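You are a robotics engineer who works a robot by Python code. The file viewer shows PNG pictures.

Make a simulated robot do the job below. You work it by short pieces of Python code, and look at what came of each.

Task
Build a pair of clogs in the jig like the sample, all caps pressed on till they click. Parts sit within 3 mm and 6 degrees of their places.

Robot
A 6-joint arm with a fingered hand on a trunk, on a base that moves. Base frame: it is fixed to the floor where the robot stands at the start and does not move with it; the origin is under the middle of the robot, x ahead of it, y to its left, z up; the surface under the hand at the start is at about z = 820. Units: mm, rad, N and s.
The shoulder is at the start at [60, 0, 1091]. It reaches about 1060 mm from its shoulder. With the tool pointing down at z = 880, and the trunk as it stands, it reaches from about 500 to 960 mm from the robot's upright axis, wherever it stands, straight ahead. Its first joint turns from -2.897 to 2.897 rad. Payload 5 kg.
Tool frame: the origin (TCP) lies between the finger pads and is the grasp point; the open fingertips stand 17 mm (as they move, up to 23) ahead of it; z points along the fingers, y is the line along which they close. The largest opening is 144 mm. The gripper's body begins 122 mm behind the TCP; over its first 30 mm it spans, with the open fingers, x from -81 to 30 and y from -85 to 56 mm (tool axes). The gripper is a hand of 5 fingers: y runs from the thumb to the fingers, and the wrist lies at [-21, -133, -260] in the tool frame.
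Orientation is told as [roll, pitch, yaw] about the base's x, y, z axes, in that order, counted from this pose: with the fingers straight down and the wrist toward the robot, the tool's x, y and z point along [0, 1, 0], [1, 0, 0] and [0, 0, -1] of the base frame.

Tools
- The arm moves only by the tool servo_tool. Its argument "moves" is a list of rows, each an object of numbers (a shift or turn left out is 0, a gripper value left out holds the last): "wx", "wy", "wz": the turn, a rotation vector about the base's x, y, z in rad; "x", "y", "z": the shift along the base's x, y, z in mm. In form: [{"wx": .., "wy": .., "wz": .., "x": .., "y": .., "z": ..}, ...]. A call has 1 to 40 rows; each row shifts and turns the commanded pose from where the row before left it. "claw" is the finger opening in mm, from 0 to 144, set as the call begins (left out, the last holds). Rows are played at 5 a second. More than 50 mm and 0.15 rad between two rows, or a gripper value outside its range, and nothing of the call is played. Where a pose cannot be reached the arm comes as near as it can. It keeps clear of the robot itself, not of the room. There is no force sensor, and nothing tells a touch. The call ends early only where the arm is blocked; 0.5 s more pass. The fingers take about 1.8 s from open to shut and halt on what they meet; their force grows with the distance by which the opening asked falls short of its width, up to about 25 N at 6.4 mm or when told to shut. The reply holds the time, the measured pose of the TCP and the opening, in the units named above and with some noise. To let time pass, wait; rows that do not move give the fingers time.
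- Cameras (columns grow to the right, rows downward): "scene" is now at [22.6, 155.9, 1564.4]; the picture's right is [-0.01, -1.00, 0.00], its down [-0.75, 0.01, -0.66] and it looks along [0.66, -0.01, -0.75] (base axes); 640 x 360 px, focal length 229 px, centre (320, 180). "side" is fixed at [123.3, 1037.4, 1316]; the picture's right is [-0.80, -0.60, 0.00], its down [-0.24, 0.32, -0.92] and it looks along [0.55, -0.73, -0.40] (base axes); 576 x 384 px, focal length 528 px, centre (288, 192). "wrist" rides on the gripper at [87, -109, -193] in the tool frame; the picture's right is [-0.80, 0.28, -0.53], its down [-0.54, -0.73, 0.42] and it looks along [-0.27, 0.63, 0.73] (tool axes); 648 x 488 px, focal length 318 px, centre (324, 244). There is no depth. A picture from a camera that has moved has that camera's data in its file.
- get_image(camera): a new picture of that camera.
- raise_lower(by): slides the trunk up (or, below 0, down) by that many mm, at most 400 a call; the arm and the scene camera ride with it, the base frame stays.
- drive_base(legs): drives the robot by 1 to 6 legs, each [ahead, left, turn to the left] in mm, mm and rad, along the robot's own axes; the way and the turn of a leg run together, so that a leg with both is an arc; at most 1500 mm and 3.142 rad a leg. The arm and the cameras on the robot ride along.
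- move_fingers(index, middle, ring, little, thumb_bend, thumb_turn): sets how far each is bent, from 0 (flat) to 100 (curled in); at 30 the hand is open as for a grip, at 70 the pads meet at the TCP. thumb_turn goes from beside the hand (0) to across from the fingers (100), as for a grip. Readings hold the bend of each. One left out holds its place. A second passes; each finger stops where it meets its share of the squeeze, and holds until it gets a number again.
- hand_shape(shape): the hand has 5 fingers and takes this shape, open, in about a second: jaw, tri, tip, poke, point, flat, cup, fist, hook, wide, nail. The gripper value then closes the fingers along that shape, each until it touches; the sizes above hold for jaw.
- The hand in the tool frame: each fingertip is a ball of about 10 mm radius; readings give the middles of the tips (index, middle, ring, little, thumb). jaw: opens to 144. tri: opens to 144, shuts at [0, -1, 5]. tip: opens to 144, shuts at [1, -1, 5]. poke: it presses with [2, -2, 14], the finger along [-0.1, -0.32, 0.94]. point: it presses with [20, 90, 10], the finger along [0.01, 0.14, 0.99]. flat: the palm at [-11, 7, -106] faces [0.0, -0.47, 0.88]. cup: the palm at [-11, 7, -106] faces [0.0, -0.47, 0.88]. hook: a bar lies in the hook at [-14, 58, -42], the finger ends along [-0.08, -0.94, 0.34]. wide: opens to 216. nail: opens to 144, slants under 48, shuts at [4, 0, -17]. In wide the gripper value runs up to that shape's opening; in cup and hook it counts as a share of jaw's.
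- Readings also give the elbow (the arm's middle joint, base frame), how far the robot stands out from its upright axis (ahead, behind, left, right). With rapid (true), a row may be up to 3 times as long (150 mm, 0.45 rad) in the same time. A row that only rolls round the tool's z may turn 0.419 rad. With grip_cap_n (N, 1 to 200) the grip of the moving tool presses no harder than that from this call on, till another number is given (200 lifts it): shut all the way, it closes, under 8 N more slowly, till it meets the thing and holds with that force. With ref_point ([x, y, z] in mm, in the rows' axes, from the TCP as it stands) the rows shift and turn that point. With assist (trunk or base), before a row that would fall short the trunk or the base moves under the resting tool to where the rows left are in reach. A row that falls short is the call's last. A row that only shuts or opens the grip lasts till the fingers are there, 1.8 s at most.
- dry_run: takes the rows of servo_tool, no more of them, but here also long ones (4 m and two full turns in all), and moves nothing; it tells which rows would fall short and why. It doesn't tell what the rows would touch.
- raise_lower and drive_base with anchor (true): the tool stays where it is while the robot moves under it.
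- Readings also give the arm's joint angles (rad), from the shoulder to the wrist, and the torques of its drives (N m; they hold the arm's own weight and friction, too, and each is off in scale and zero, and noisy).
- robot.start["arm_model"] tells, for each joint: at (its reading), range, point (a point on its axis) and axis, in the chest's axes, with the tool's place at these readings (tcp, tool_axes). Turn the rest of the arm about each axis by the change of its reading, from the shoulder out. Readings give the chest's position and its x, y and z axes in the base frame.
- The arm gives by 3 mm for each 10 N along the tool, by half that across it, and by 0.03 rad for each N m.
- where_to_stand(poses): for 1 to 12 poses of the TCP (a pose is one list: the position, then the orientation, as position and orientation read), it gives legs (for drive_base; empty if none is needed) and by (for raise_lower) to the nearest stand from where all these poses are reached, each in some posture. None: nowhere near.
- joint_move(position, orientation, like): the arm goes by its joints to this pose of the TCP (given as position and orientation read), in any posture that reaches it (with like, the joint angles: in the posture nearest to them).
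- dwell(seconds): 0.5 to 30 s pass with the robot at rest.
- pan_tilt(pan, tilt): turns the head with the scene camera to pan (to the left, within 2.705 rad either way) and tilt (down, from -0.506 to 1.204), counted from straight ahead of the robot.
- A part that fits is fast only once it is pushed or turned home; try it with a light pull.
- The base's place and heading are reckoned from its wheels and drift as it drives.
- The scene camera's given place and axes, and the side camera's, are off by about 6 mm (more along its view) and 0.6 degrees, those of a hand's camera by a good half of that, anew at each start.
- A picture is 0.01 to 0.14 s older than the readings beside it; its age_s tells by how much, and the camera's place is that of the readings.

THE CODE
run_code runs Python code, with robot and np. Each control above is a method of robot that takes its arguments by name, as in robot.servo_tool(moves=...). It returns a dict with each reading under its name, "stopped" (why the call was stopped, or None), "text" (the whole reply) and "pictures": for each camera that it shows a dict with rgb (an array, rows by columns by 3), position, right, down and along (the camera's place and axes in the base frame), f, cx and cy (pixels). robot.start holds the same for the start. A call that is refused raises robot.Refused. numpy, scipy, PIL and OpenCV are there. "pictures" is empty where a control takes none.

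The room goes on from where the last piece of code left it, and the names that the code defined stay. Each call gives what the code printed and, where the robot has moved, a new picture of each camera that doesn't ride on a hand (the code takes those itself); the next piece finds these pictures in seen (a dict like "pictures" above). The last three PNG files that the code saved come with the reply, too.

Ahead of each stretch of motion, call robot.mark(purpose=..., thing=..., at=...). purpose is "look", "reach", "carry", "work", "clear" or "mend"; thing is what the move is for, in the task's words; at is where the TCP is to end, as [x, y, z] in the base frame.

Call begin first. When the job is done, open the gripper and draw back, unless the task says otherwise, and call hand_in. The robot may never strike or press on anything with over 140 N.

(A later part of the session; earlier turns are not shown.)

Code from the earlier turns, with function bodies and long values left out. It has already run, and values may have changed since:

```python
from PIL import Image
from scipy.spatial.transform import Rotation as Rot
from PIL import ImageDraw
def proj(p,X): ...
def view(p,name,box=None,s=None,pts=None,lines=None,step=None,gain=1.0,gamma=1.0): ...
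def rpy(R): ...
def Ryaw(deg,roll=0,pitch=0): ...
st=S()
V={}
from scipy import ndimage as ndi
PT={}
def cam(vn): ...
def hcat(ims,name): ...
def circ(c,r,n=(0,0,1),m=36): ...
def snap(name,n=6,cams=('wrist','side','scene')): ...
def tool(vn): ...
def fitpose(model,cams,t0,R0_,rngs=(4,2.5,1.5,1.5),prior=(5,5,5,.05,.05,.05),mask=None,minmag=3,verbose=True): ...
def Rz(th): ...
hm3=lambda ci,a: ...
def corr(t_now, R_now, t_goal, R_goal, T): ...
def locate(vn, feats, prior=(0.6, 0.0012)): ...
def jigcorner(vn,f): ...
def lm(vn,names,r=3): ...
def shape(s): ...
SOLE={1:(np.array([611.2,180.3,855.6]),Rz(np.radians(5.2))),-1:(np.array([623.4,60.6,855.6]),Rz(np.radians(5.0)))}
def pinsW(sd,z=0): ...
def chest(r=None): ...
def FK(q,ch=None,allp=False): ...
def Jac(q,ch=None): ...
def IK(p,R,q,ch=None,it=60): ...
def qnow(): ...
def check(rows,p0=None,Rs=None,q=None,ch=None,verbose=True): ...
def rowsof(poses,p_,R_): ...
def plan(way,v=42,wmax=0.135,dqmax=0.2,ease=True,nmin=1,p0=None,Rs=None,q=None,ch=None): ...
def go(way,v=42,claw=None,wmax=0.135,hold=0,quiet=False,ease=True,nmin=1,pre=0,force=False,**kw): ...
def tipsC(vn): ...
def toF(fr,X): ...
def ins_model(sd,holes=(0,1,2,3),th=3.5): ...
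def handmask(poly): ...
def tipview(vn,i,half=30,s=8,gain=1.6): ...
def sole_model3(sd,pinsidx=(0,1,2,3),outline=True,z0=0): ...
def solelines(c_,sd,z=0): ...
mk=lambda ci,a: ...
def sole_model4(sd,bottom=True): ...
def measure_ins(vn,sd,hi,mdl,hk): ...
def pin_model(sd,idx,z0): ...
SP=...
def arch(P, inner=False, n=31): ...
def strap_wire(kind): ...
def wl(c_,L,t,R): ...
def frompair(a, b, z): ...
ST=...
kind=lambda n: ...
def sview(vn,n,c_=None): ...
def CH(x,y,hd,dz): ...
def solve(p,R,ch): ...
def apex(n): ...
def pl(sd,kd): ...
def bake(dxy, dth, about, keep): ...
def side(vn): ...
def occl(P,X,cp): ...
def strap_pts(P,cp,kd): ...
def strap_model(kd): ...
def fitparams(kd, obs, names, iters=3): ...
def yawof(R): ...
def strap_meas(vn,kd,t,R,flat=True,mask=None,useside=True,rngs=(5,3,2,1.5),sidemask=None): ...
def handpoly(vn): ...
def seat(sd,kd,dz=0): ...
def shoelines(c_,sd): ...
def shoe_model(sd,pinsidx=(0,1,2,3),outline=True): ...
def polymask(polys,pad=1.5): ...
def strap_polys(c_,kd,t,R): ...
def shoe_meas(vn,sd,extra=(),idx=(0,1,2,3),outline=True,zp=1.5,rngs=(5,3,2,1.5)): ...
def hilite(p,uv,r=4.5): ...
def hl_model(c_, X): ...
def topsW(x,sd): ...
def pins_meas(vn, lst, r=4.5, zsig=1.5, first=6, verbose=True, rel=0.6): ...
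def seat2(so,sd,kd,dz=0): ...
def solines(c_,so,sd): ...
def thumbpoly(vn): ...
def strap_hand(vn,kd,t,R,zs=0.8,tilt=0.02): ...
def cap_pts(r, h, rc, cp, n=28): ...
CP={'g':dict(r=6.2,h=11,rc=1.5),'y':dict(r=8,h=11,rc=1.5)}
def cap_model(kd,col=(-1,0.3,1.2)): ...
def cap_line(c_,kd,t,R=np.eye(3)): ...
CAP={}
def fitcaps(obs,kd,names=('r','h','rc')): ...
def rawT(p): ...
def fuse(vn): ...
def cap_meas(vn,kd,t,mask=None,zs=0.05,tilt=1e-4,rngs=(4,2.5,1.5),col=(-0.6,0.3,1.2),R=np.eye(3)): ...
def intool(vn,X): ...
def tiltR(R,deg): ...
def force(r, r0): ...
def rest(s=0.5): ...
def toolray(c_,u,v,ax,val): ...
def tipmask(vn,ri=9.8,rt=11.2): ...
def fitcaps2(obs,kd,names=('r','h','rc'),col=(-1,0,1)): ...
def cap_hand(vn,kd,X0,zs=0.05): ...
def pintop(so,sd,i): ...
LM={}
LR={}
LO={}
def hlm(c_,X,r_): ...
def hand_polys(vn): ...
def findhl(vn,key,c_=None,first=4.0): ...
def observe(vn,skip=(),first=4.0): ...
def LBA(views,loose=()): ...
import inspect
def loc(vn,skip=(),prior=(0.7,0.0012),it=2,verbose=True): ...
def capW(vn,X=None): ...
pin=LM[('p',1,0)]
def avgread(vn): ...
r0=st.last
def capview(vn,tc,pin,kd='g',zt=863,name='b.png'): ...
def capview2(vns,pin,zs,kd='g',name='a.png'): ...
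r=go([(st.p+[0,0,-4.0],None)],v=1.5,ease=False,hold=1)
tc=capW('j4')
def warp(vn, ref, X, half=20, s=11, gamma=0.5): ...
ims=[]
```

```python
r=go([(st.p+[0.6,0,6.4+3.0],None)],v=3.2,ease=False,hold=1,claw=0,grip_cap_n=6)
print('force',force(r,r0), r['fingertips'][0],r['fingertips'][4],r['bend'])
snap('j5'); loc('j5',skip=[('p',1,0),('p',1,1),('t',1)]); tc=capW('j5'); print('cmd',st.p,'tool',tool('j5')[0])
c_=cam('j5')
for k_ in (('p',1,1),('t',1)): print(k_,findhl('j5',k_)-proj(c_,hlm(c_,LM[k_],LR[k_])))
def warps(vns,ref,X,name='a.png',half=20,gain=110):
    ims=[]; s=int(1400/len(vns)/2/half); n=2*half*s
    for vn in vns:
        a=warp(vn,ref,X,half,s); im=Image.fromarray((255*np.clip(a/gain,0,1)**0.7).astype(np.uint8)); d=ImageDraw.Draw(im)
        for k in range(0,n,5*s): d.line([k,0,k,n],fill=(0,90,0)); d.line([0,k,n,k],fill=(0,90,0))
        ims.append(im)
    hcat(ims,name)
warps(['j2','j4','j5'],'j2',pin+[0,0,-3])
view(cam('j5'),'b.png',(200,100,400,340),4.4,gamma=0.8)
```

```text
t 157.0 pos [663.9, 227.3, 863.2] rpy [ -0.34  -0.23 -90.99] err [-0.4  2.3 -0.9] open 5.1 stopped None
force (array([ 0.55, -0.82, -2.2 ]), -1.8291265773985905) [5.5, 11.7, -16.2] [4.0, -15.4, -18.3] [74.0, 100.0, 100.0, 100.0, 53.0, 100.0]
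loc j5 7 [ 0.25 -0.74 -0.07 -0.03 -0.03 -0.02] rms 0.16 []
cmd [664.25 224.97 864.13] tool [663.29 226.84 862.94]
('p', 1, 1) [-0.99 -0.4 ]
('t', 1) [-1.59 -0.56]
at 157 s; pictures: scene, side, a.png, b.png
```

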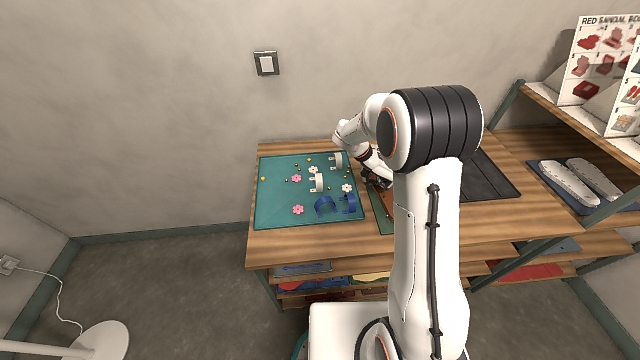

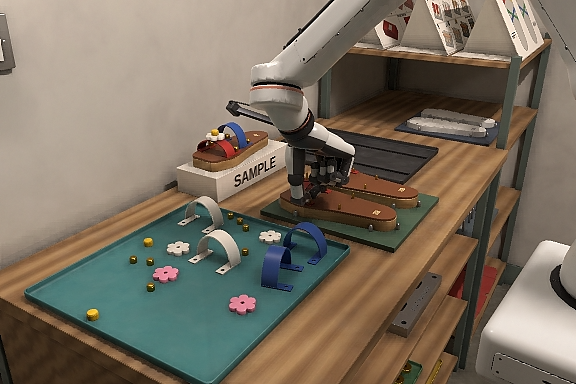

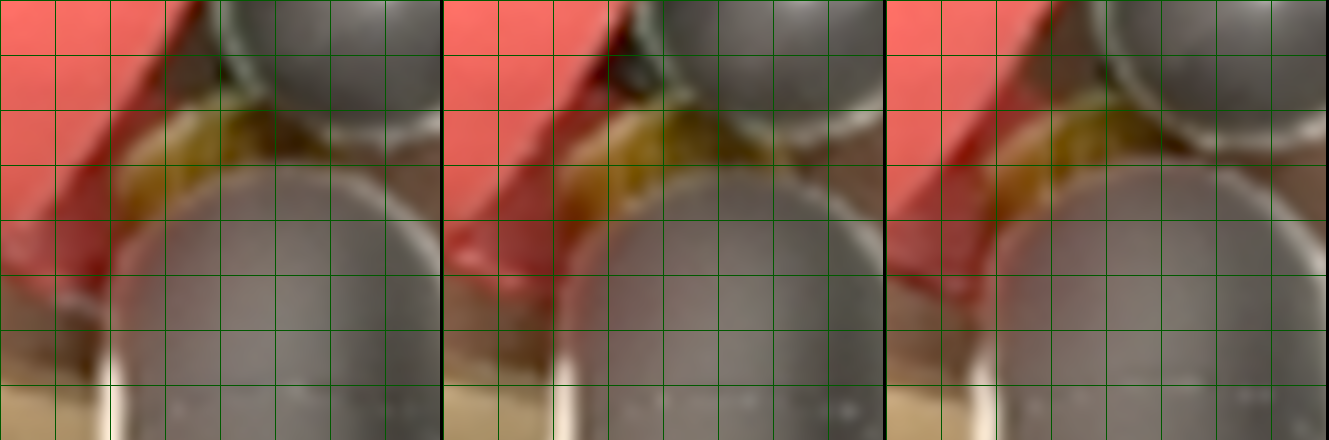

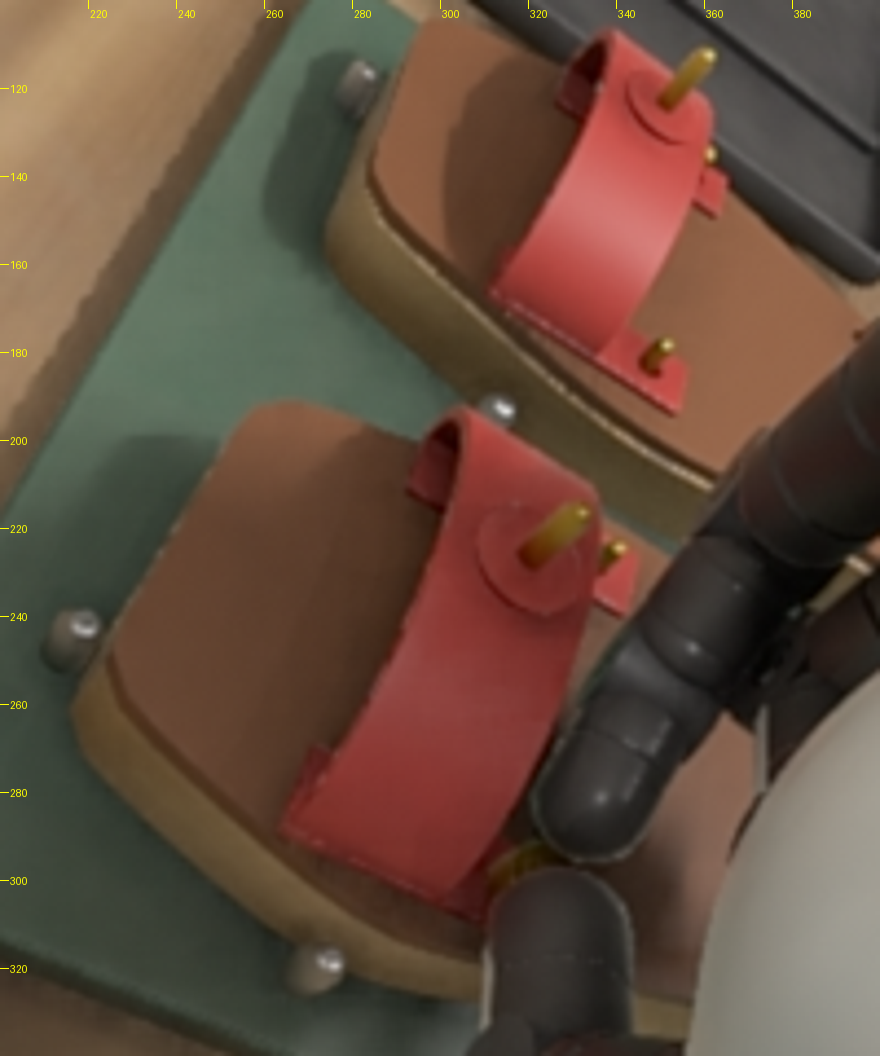

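```python
r=go([(st.p+[0,0,3.0],None)],v=1.5,ease=False,hold=1)
print('force',force(r,r0), r['fingertips'][0],r['fingertips'][4],r['bend'])
snap('j6'); loc('j6',skip=[('p',1,0),('p',1,1),('t',1)]); print('cmd',st.p,'tool',tool('j6')[0])
c_=cam('j6')
for k_ in (('p',1,1),('t',1)): print(k_,findhl('j6',k_)-proj(c_,hlm(c_,LM[k_],LR[k_])))
warps(['j4','j5','j6'],'j2',pin+[0,0,-3])
ims=[]
for vn in ('j4','j5','j6'):
    sv=side(vn); ims.append(view(sv,None,(298,185,322,210),19,gamma=0.6))
hcat(ims,'b.png')
```

```text
t 158.0 pos [665.0, 226.3, 867.4] rpy [ -0.34  -0.34 -90.99] err [0.7 1.3 0.3] open 5.0 stopped None
force (array([-0.27,  0.23, -0.07]), -0.25650716326103445) [5.5, 11.7, -16.2] [4.0, -15.4, -18.3] [74.0, 98.0, 100.0, 100.0, 54.0, 100.0]
loc j6 6 [ 0.19 -0.03 -0.22 -0.   -0.02  0.01] rms 0.19 []
cmd [664.25 224.97 867.13] tool [663.9  226.31 865.87]
('p', 1, 1) [-1.13 -1.02]
Traceback (most recent call last):
  File "code102", line 5, in <module>
    for k_ in (('p',1,1),('t',1)): print(k_,findhl('j6',k_)-proj(c_,hlm(c_,LM[k_],LR[k_])))
                                            ~~~~~~~~~~~~~~~^~~~~~~~~~~~~~~~~~~~~~~~~~~~~~~
TypeError: unsupported operand type(s) for -: 'NoneType' and 'float'
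at 158 s; pictures: scene, side
```

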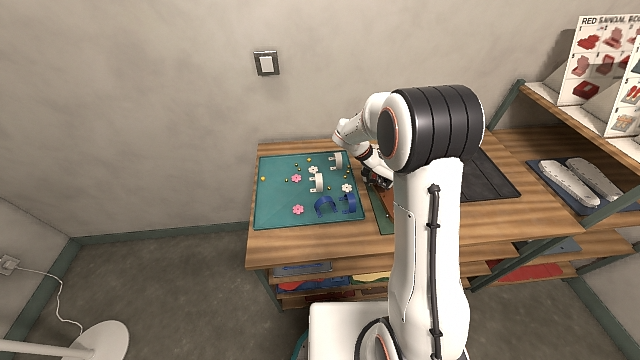

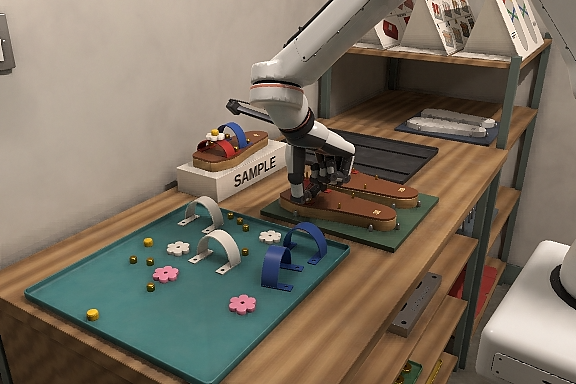

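```python
warps(['j4','j5','j6'],'j2',pin+[0,0,-3])
ims=[]
for vn in ('j4','j5','j6'):
    sv=side(vn); ims.append(view(sv,None,(275,160,345,225),6.6,gamma=0.7))
hcat(ims,'b.png')
hcat([view(cam(v_),None,(200,170,370,340),4.1,gamma=0.8) for v_ in('j5','j6')],'c.png')
```

```text
at 158 s; pictures: a.png, b.png, c.png
```

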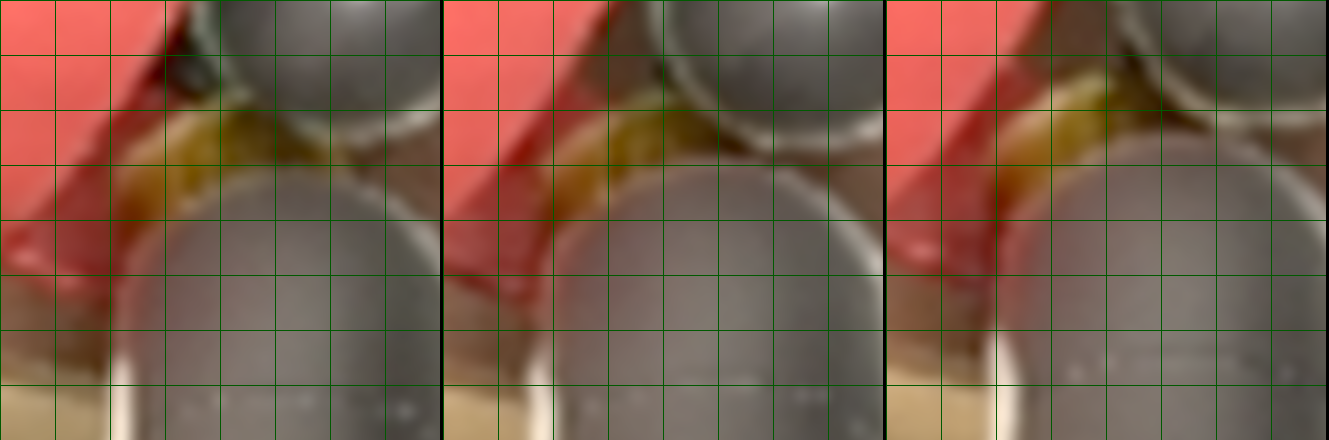

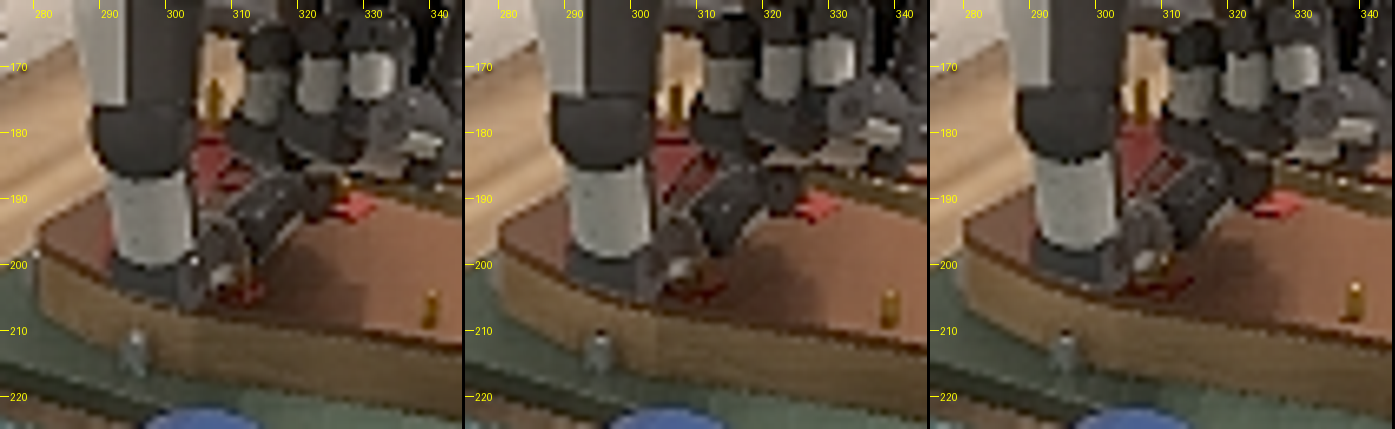

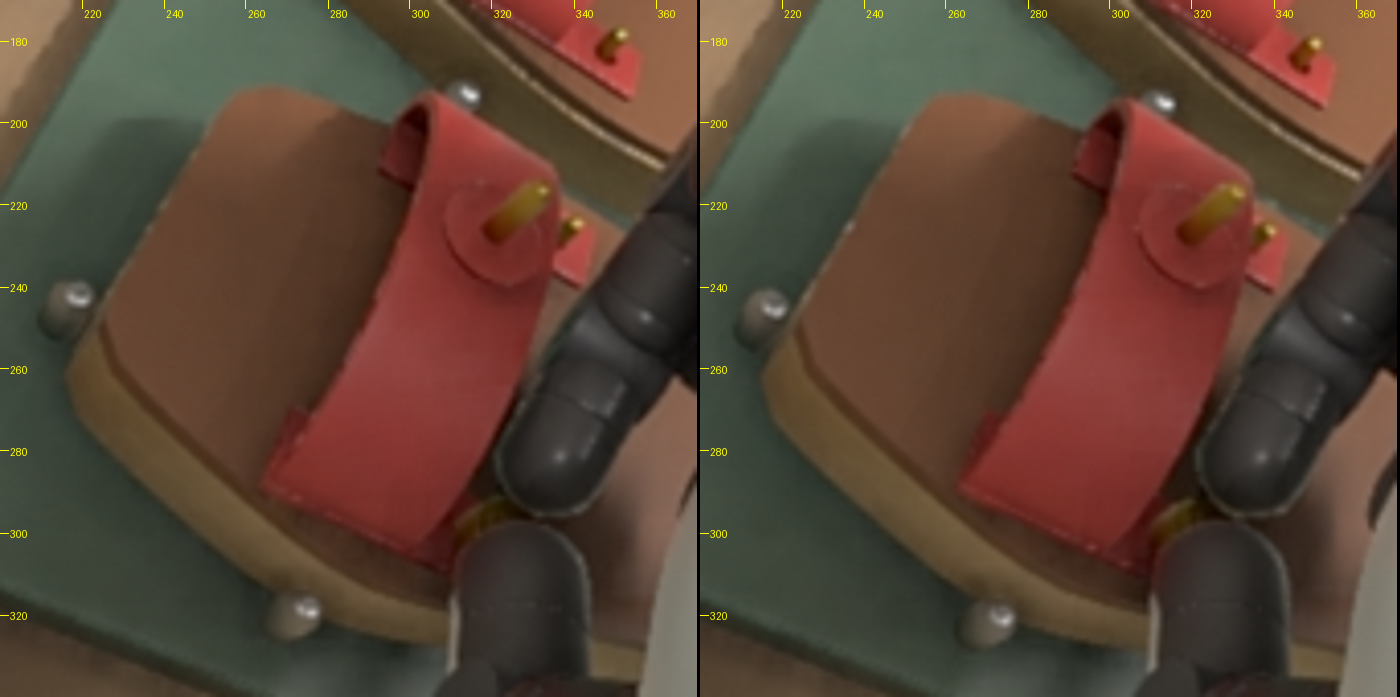

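```python
def seg(a,b,ra,rb,n=7): return [(np.array(a,float)+(np.array(b,float)-a)*t,ra+(rb-ra)*t) for t in np.linspace(0,1,n)]
def nail_hand(o=7.0):
    S=seg([3.5,-15-o,-18.3],[2,-50-o*.6,-31],11,14)+seg([2,-50-o*.6,-31],[0,-52,-80],14,17)
    S+=seg([5.5,13+o,-15.7],[5.5,43+o*.7,-34],10,12)+seg([5.5,43+o*.7,-34],[9,62,-95],12,16)
    for x,dz in((-13,0),(-36,-12),(-55,-23)): S+=seg([x,45,-43+dz],[x,0,-46+dz],12,12)+seg([x,45,-43+dz],[x,62,-95+dz],12,14)
    S+=seg([-10,-45,-105],[-50,-30,-130],32,30)+seg([0,20,-125],[-55,20,-135],28,28)
    return np.array([s[0] for s in S]),np.array([s[1] for s in S])
def cyl(c,r,h,z0=824.5):
    return np.vstack([circ([c[0],c[1],z0+z],r_,m=max(8,int(r_*2.5)+1)) for z in(h*.4,h) for r_ in(r,r*.5)])
def strap_pts(kd,t,R):
    P=SP[kd]; v,z,_=arch(P); L=[np.c_[np.full(len(v),u),v,z] for u in np.linspace(P['u0'],P['u1'],8)]
    for s_ in(1,-1): L.append(np.array([[u,s_*w,2] for u in np.linspace(-P['ut'],P['u1'],12) for w in(P['vi'],P['a'])]))
    if kd=='red': L.append(np.array([[27,0,z_] for z_ in np.linspace(32,50,6)]))
    return np.vstack(L)@R.T+t
print(SP, PT['w1h'],PT['w2h'],PT['fw1'],PT['fw2'],PT['fp1'],PT['fp2'])
view(cam('j0'),'a.png',None,2)
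print([k for k in V if not k.endswith('_side') and not k.endswith('_scene')])
```

```text
{'red': {'hv': 37.1, 'a': 45.05, 'h': 32.2, 'u0': 13, 'u1': 40.8, 'ut': 10, 'vi': 29.1, 't': 2, 'e': 0.99, 'hr': 3.1, 'br': 9.0, 'bh': 1.2, 'ph': 47.7}, 'blue': {'hv': 31.3, 'a': 39.4, 'h': 51.8, 'u0': 13, 'u1': 41.1, 'ut': 10, 'vi': 23.3, 't': 1.9, 'e': 0.96, 'hr': 3.0}} [796.5  388.87 826.78] [673.33 477.71 826.78] [786.63 475.18 831.65] [680.54 337.86 831.65] [738.96 547.29 831.64] [579.35 532.5  831.61]
['a0', 'a1', 'a2', 'W0', 'side', 'SC0', 'a3', 'a4', 'a5', 'b0', 'b1', 'b2', 'c0', 'c1', 'c2', 'c3', 'c4', 'd0', 'd1', 'd2', 'd3', 'd4', 'd5', 'd6', 'd7', 'e0', 'e1', 'e2', 'e3', 'f0', 'f1', 'f2', 'f3', 'f4', 'f5', 'f6', 'g0', 'g1', 'g2', 'g3', 'g4', 'g5', 'g6', 'g7', 'h0', 'h1', 'h2', 'h3', 'h4', 'h5', 'i0', 'i1', 'i2', 'i3', 'i4', 'i5', 'i6', 'i7', 'i8', 'j0', 'j1', 'j2', 'j3', 'j4', 'j5', 'j6']
at 158 s; pictures: a.png
```

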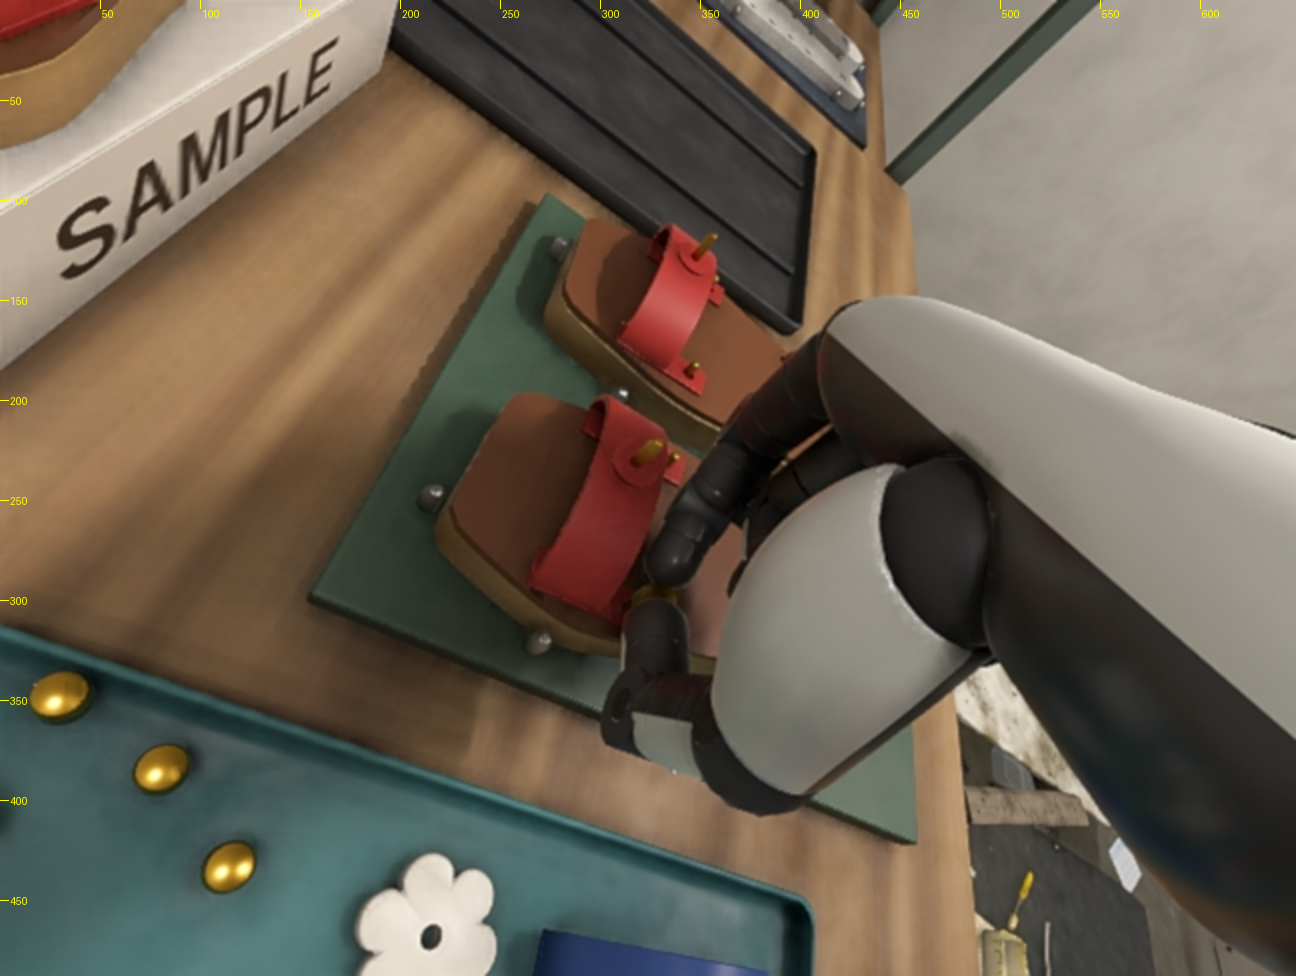

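```python
for v in ['g0','g1','h0','h1','i0','i1','i2','i8','f0','f1']:
    T_,R_=tool(v); print(v,np.round(T_),round(np.degrees(rpy(R_)[2])),np.round(cam(v)['position']))
hcat([view(cam(v),None,None,0.72) for v in('g0','h0','i0')],'a.png')
```

```text
g0 [615. 488. 935.] 90 [ 527.  375. 1129.]
g1 [605. 653. 895.] 149 [ 657.  517. 1088.]
h0 [810. 640. 904.] -23 [ 737.  766. 1097.]
h1 [810. 639. 859.] -23 [ 738.  765. 1051.]
i0 [696. 218. 940.] -165 [ 830.  162. 1133.]
i1 [692. 537. 865.] -60 [ 711.  680. 1058.]
i2 [694. 538. 841.] -60 [ 709.  688. 1030.]
i8 [688. 536. 842.] -60 [ 707.  680. 1035.]
f0 [ 857. -189.  852.] 5 [ 735. -110. 1045.]
f1 [ 859. -189.  840.] 5 [ 736. -111. 1032.]
at 158 s; pictures: a.png
```

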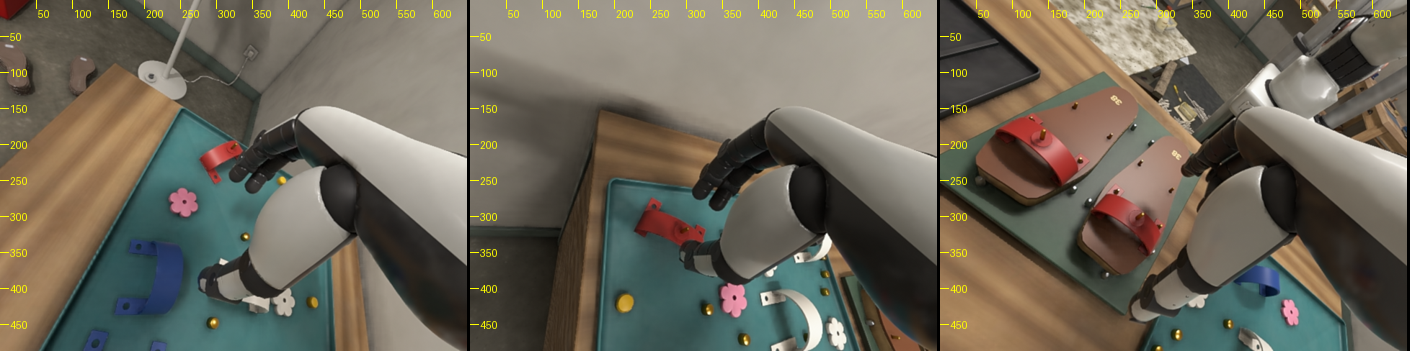

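```python
ST['w2']=(np.array([704.6,478.5,824.8]),Rz(np.radians(-88.5))); ST['w1']=(np.array([827.7,390.5,824.8]),Rz(np.radians(-87)))
c_=cam('i1'); L=[]
for k_ in('w1','w2','b1','b2'): L+=wl(c_,strap_wire('blue'),*ST[k_])
view(c_,'a.png',(100,60,460,360),3.5,lines=L,pts=[proj(c_,CAP[k_]+[0,0,6]) for k_ in CAP])
sv=side('j6'); L=[]
for k_ in('w1','w2','b1','b2'): L+=wl(sv,strap_wire('blue'),*ST[k_])
view(sv,'b.png',(70,180,350,330),5,lines=L,pts=[proj(sv,CAP[k_]+[0,0,6]) for k_ in CAP])
```

```text
at 158 s; pictures: a.png, b.png
```

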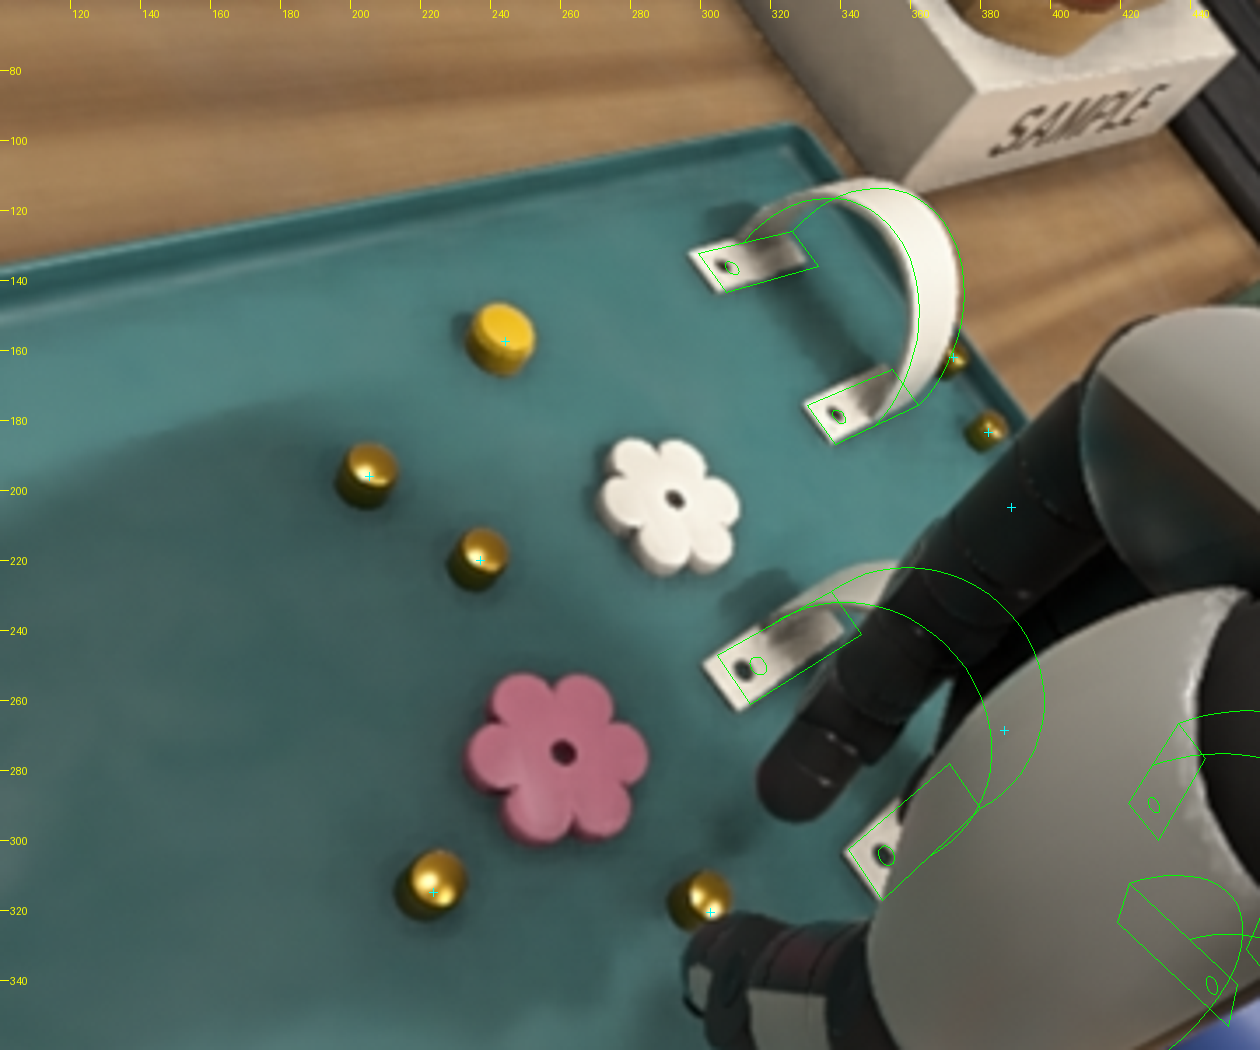

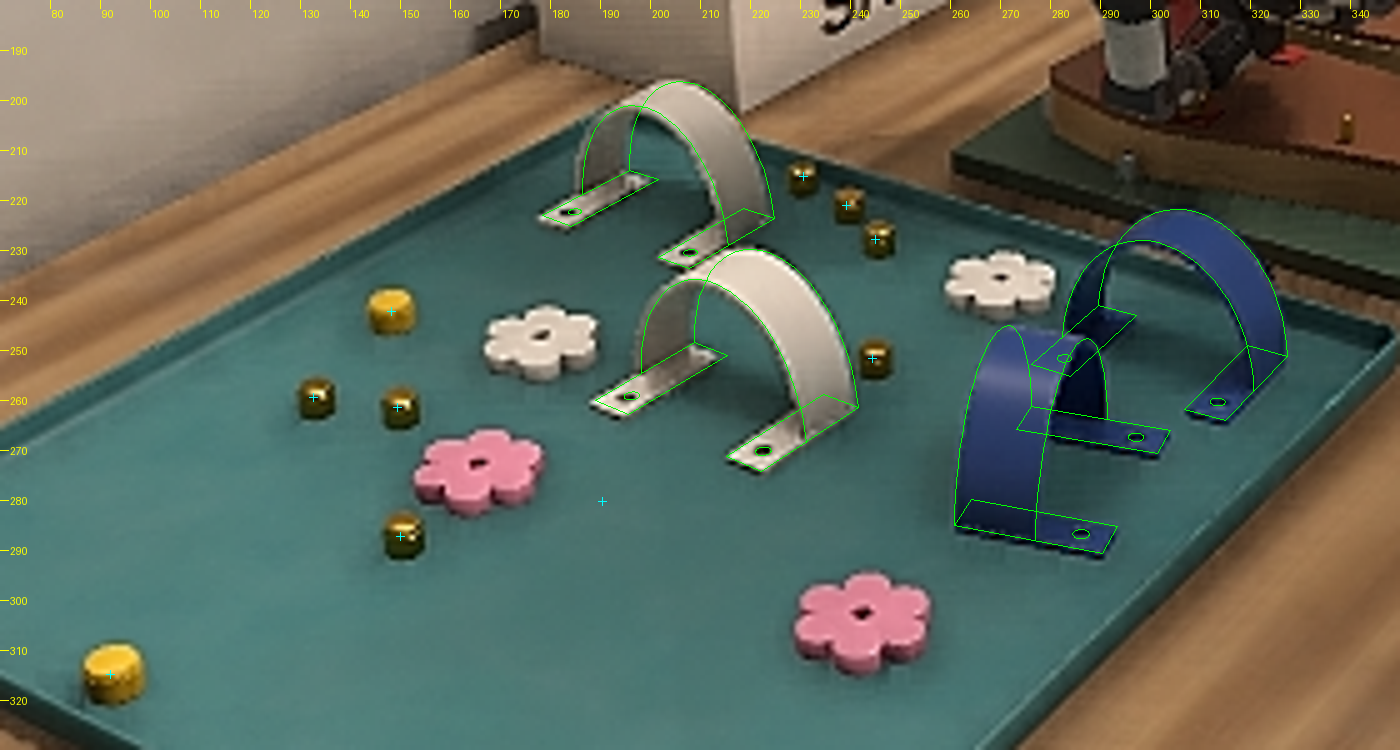

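```python
from scipy.spatial import cKDTree
ST['w2']=(np.array([705.0,479.7,824.8]),Rz(np.radians(-86.5))); ST['w1']=(np.array([827.9,391.5,824.8]),Rz(np.radians(-85.5)))
OB={k_:cyl(CAP[k_],CP[k_[0]]['r'],CP[k_[0]]['h']) for k_ in CAP if k_!='g4'}
for k_ in('fw1','fw2','fp1','fp2'): OB[k_]=cyl(PT[k_],23,7.2)
for k_ in('w1','w2','b1','b2'): OB[k_]=strap_pts('blue',*ST[k_])
OB['rim']=np.array([[x,305+(x-741)*0.1-d,832.5-dz] for x in np.arange(520,890,3.) for d,dz in((0,0),(0,4),(3,0))])
OB['box']=np.array([[905,y,z] for y in np.arange(-8,286,6.) for z in np.arange(825,966,8.)]+[[x,285,z] for x in np.arange(905,1000,6.) for z in np.arange(825,966,8.)])
def clear(P,R,H,obs,dzs=(0,)):
    out=(1e9,None)
    for k_,X in obs.items():
        if k_ not in TREES or TREES[k_][0] is not X: TREES[k_]=(X,cKDTree(X))
        for dz in dzs:
            d=(TREES[k_][1].query(H[0]@R.T+P+[0,0,dz])[0]-H[1]).min()
            if d<out[0]: out=(d,k_)
    return out
TREES={}
GP=np.array([4.1,-1,-6.4]); H7=nail_hand(7)
ch0=chest(st.last)
def scan(k_,gone=(),yaws=range(-150,61,10),H=H7):
    obs={a:b for a,b in OB.items() if a!=k_ and a not in gone}; s=''
    for y in yaws:
        R=Ryaw(y); P=CAP[k_]-R@GP; d,w=clear(P,R,H,obs,(0,10,20,30)); q=solve(P,R,ch0)
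        if d>0 and q is not None: s+=f' {y}:{d:.0f}{w}(m{q[1]:.1f},q6 {q[0][4]:.1f})'
    print(k_,s)
for k_ in ('g1','g2','g3','g5','g6','g7','g8','y1','y2'): scan(k_)
```

```text
g1  -30:1fp1(m1.0,q6 0.9) -20:5fp1(m0.9,q6 0.7) -10:9fp1(m0.8,q6 0.6) 0:13fp1(m0.8,q6 0.4) 10:16fp1(m0.8,q6 0.2) 20:14fp1(m0.8,q6 0.1) 30:10fp1(m0.8,q6 0.2) 40:7fp1(m0.8,q6 0.3) 50:3fp1(m0.9,q6 0.5)
g2  -80:8y1(m0.5,q6 1.9) -70:6y1(m0.8,q6 1.6) -60:6y1(m1.0,q6 1.4) -50:9y1(m1.1,q6 1.2) -40:13g3(m1.1,q6 1.0) -30:9g3(m1.2,q6 0.9) -20:5g3(m1.2,q6 0.7) -10:0g3(m1.1,q6 0.5) 60:2g3(m1.1,q6 0.8)
g3  -90:2fw1(m0.6,q6 2.0) -80:3fw1(m0.8,q6 1.7) -70:6fw1(m1.0,q6 1.5) -60:7fp1(m1.1,q6 1.3) -50:2fp1(m1.2,q6 1.2) 60:2fw1(m1.2,q6 0.8)
g5  -40:1w2(m0.6,q6 0.7) -30:5w2(m0.5,q6 0.6) -20:6b2(m0.5,q6 0.4) -10:2b2(m0.4,q6 0.3)
g6  -130:4rim(m0.9,q6 2.0) -120:1rim(m1.0,q6 1.8) -110:0rim(m1.1,q6 1.7) -60:0g7(m0.8,q6 1.0) 40:1w1(m0.8,q6 0.6)
g7 
g8 
y1  -80:3g2(m0.5,q6 1.8) -60:0g2(m1.0,q6 1.4) -50:5g2(m1.1,q6 1.2) -40:4g3(m1.1,q6 1.0) -30:6g3(m1.2,q6 0.8) -20:8fw1(m1.2,q6 0.6) -10:3fw1(m1.1,q6 0.5) 0:1fw1(m1.1,q6 0.4) 30:0fw1(m1.2,q6 0.4) 40:2fw1(m1.2,q6 0.6) 50:6fw1(m1.1,q6 0.7) 60:12fw1(m1.1,q6 0.9)
y2  -70:40g1(m0.6,q6 1.9) -60:38g1(m0.8,q6 1.6) -50:38g1(m1.0,q6 1.4) -40:40g1(m1.1,q6 1.2) -30:43g1(m1.2,q6 1.1) -20:47g1(m1.2,q6 0.9) -10:50g1(m1.1,q6 0.7) 0:51g1(m1.1,q6 0.6) 10:54g1(m1.0,q6 0.4) 20:59g1(m1.0,q6 0.3) 30:61g1(m1.0,q6 0.2) 40:52g1(m1.0,q6 0.3) 50:43g1(m1.1,q6 0.4) 60:36g1(m1.2,q6 0.6)
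at 158 s; pictures: none, as the robot has not moved
```

```python
def shoe_obs():
    o={}
    for sd in(1,-1):
        t,R=seat2(SOLE,sd,'red'); o['red%d'%sd]=strap_pts('red',t,R)
    return o
OB.update(shoe_obs())
def pathclear(way,H,skip=(),p0=None,R0=None,step=6):
    p=st.p if p0 is None else p0; R=st.R if R0 is None else R0; out=[]; obs={a:b for a,b in OB.items() if a not in skip}
    for w in way:
        q=np.array(w[0],float); Q=R if w[1] is None else w[1]; rv=Rot.from_matrix(Q@R.T).as_rotvec(); n=int(max(np.linalg.norm(q-p)/step,np.linalg.norm(rv)/0.08))+1
        m=min((clear(p+(q-p)*t,Rot.from_rotvec(rv*t).as_matrix()@R,H,obs) for t in np.linspace(0,1,n+1)),key=lambda a:a[0]); out.append((round(m[0],1),m[1])); p=q;R=Q
    return out
Rg=Ryaw(-63); Pg=CAP['g3']-Rg@GP
p1=st.p+[0,0,-3.5]
way=[(p1+[-1,1,22],None,12),(p1+[4,40,44],None),(np.array([765,470,900.]),Ryaw(-67)),(Pg+[0,-4,50],Rg),(Pg+[0,0,22],Rg,20)]
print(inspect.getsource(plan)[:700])
print(pathclear(way,H7,['g3'],p0=p1), plan(way)[3])
for a in st.log[-16:-7]: print(a[0],a[2]['position'],a[2]['opening'])
```

```text
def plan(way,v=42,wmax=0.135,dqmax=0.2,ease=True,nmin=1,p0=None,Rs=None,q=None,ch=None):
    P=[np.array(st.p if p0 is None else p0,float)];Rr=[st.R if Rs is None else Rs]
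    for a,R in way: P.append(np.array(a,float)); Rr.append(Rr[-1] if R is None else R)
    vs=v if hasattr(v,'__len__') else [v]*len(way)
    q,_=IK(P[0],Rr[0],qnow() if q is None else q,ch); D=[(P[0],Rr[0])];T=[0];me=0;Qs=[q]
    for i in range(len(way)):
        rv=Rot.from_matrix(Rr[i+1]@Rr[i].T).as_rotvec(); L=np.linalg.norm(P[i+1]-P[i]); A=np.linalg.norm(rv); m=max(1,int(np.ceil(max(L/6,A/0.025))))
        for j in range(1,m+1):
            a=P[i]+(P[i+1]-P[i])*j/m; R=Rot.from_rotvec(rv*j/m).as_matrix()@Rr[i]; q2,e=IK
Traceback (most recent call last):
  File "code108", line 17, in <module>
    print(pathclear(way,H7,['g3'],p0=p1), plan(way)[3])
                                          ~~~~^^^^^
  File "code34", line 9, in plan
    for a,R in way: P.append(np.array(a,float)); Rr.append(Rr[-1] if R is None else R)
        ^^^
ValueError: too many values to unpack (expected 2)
at 158 s; pictures: none, as the robot has not moved
```

```python
way=[(p1+[-1,1,22],None),(p1+[4,40,44],None),(np.array([765,470,900.]),Ryaw(-67)),(Pg+[0,-4,50],Rg),(Pg+[0,0,22],Rg)]; vs=[12,30,42,35,18]
pc=pathclear(way,H7,['g3'],p0=p1); print(pc, plan(way,vs)[3])
for a in st.log[-16:-7]: print(a[0],a[2]['position'],a[2]['opening'])
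assert min(a[0] for a in pc[1:])>2
go([(p1,None)],v=2,ease=False)
robot.mark(purpose='clear',thing='gold cap',at=way[0][0].tolist())
r=robot.servo_tool(moves=[dict(x=0.0)],claw=22,grip_cap_n=25); print(r['opening'],r['time_s'],r['fingertips'])
snap('j7'); loc('j7',skip=[('p',1,0),('p',1,1),('t',1)])
c_=cam('j7'); view(c_,'a.png',(270,240,380,350),9,gamma=0.6,lines=[cap_line(c_,'g',np.array([pin[0],pin[1],863.]))])
```

```text
[(np.float64(3.7), 'red1'), (np.float64(7.5), 'red1'), (np.float64(34.3), 'red1'), (np.float64(46.3), 'fw1'), (np.float64(22.2), 'fp1')] {'n': 14, 'err': np.float64(0.0), 'q6': np.float64(1.25), 'marg': np.float64(0.74), 'q': array([-0.54,  0.94,  1.14, -1.11,  1.43,  1.53])}
[692.83 537.2  840.68] [695.6, 538.3, 842.2] 24.8
[692.83 537.2  840.68] [695.6, 538.5, 841.8] 4.7
[692.83 537.2  864.68] [693.6, 538.0, 865.4] 0.1
[689.86 536.82 906.  ] [691.2, 538.6, 905.1] 0.1
[689.86 536.82 872.  ] [690.9, 537.6, 871.0] 43.2
[687.65 533.48 821.66] [687.5, 535.3, 820.4] 22.4
[687.68 534.42 818.66] [688.4, 535.8, 818.7] 22.5
[687.68 534.42 818.66] [688.2, 535.9, 818.6] 7.9
[687.68 534.42 842.66] [689.0, 534.9, 843.3] 7.4
t 158.8 pos [665.1, 227.7, 864.4] rpy [ -0.29  -0.34 -90.99] err [0.8 2.7 0.8] open 5.5 stopped None
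22.8 160.4 [[4.9, 22.3, -15.3], [-11.7, -6.1, -67.7], [-35.0, -10.3, -79.3], [-51.1, -12.1, -88.1], [3.7, -21.0, -18.3]]
loc j7 6 [ 0.23 -0.36 -0.29 -0.   -0.02  0.01] rms 0.19 []
at 160 s; pictures: scene, side, a.png
```

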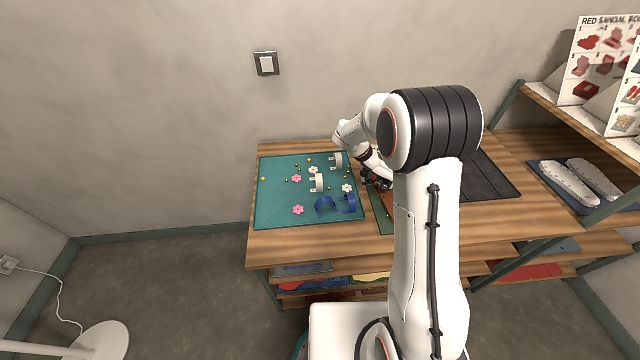

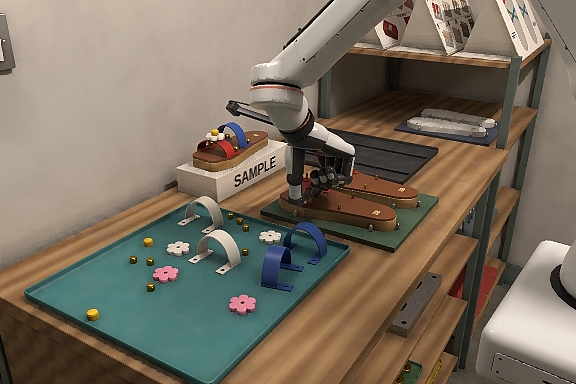

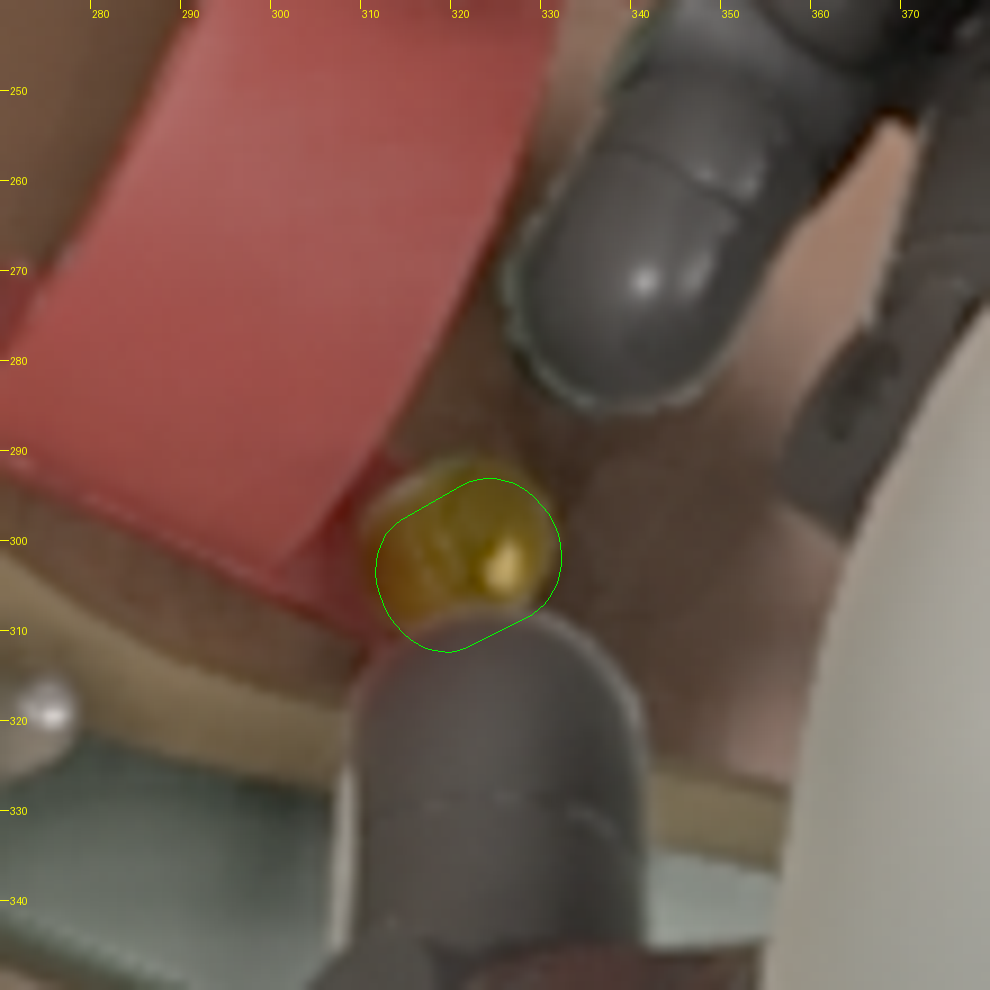

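```python
robot.mark(purpose='reach',thing='gold cap',at=Pg.tolist())
go(way,v=vs,hold=1)
snap('k0'); fuse('k0')
def cap_see(vn,k_,name='a.png',z=824.5):
    kd=k_[0]; c_=cam(vn); m=tipmask(vn,11,12.5)
    t,_=fitpose(cap_model(kd,(-0.6,0.3,1.2)),[c_],np.r_[CAP[k_][:2],z],np.eye(3),mask=m,prior=(4,4,0.05,1e-4,1e-4,1e-4),rngs=(5,3,1.5),minmag=2.5)
    uv=proj(c_,t+[0,0,6]); a=view(c_,None,(uv[0]-25,uv[1]-25,uv[0]+25,uv[1]+25),13,gamma=0.6,lines=[cap_line(c_,kd,t)]); b=view(c_,None,(200,170,460,430),2.5,gamma=0.8)
    hcat([a,b],name); print('cap',t,'in tool',intool(vn,t),'tool',tool(vn)[0],'cmd',st.p); return t
t=cap_see('k0','g3')
```

```text
t 164.3 pos [788.1, 536.9, 840.3] rpy [ -0.29  -0.23 -63.03] err [0.8 0.7 0.2] open 23.3 stopped None
fit [792.14 538.89 824.5 ] rpy [-0.  0.  0.] n 22 med px 0.14 sd [0.1  0.12 0.03 0.   0.   0.  ]
cap [792.14 538.89 824.5 ] in tool [ 5.38  0.43 15.95] tool [787.21 536.93 840.48] cmd [787.3  536.25 840.1 ]
at 164 s; pictures: scene, side, a.png
```

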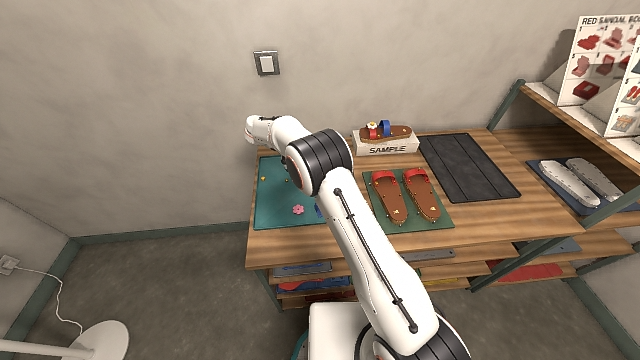

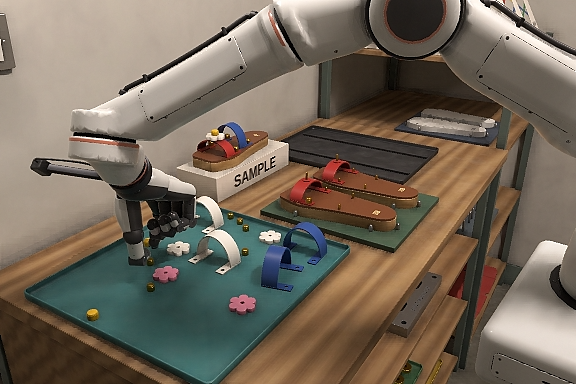

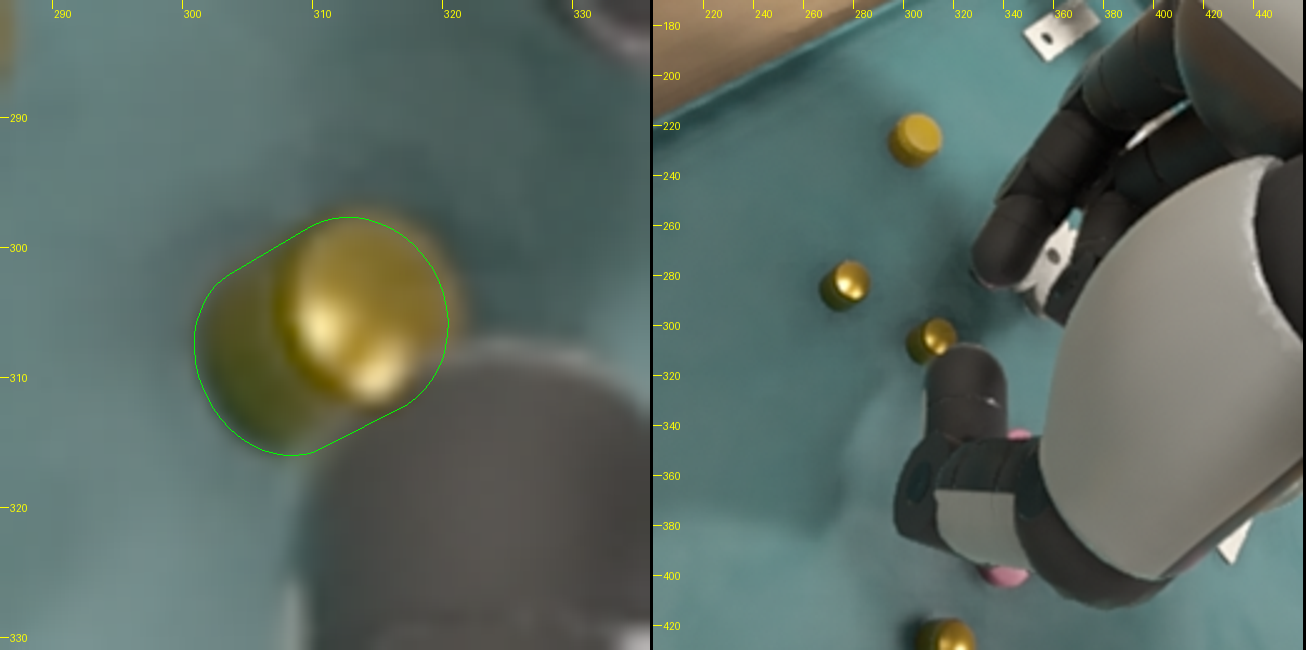

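```python
GP=np.array([4.1,-0.7,-6.4])
def cap_down(vn,t,over=0.8,GP=GP):
    T_,R_=tool(vn); d=t-(T_+R_@GP)-[0,0,over]; r0=st.last
    r=go([(st.p+[d[0],d[1],-8],None),(st.p+d+[0,0,3],None),(st.p+d,None)],v=[9,9,3],ease=False,hold=1); print('force',force(r,r0)); return r
cap_down('k0',t)
snap('k1'); fuse('k1'); CAP['g3']=t; t=cap_see('k1','g3')
```

```text
t 165.4 pos [790.4, 536.6, 816.8] rpy [ -0.17  -0.23 -63.03] err [ 1.5  0.9 -0.2] open 23.3 stopped None
force (array([ 2.93, -0.02,  0.42]), 1.9042784817837126)
fit [791.52 540.61 824.5 ] rpy [-0.  0. -0.] n 22 med px 0.26 sd [0.13 0.13 0.03 0.   0.   0.  ]
cap [791.52 540.61 824.5 ] in tool [ 3.55 -2.67 -7.73] tool [789.55 536.58 816.79] cmd [788.87 535.7  816.95]
at 165 s; pictures: scene, side, a.png
```

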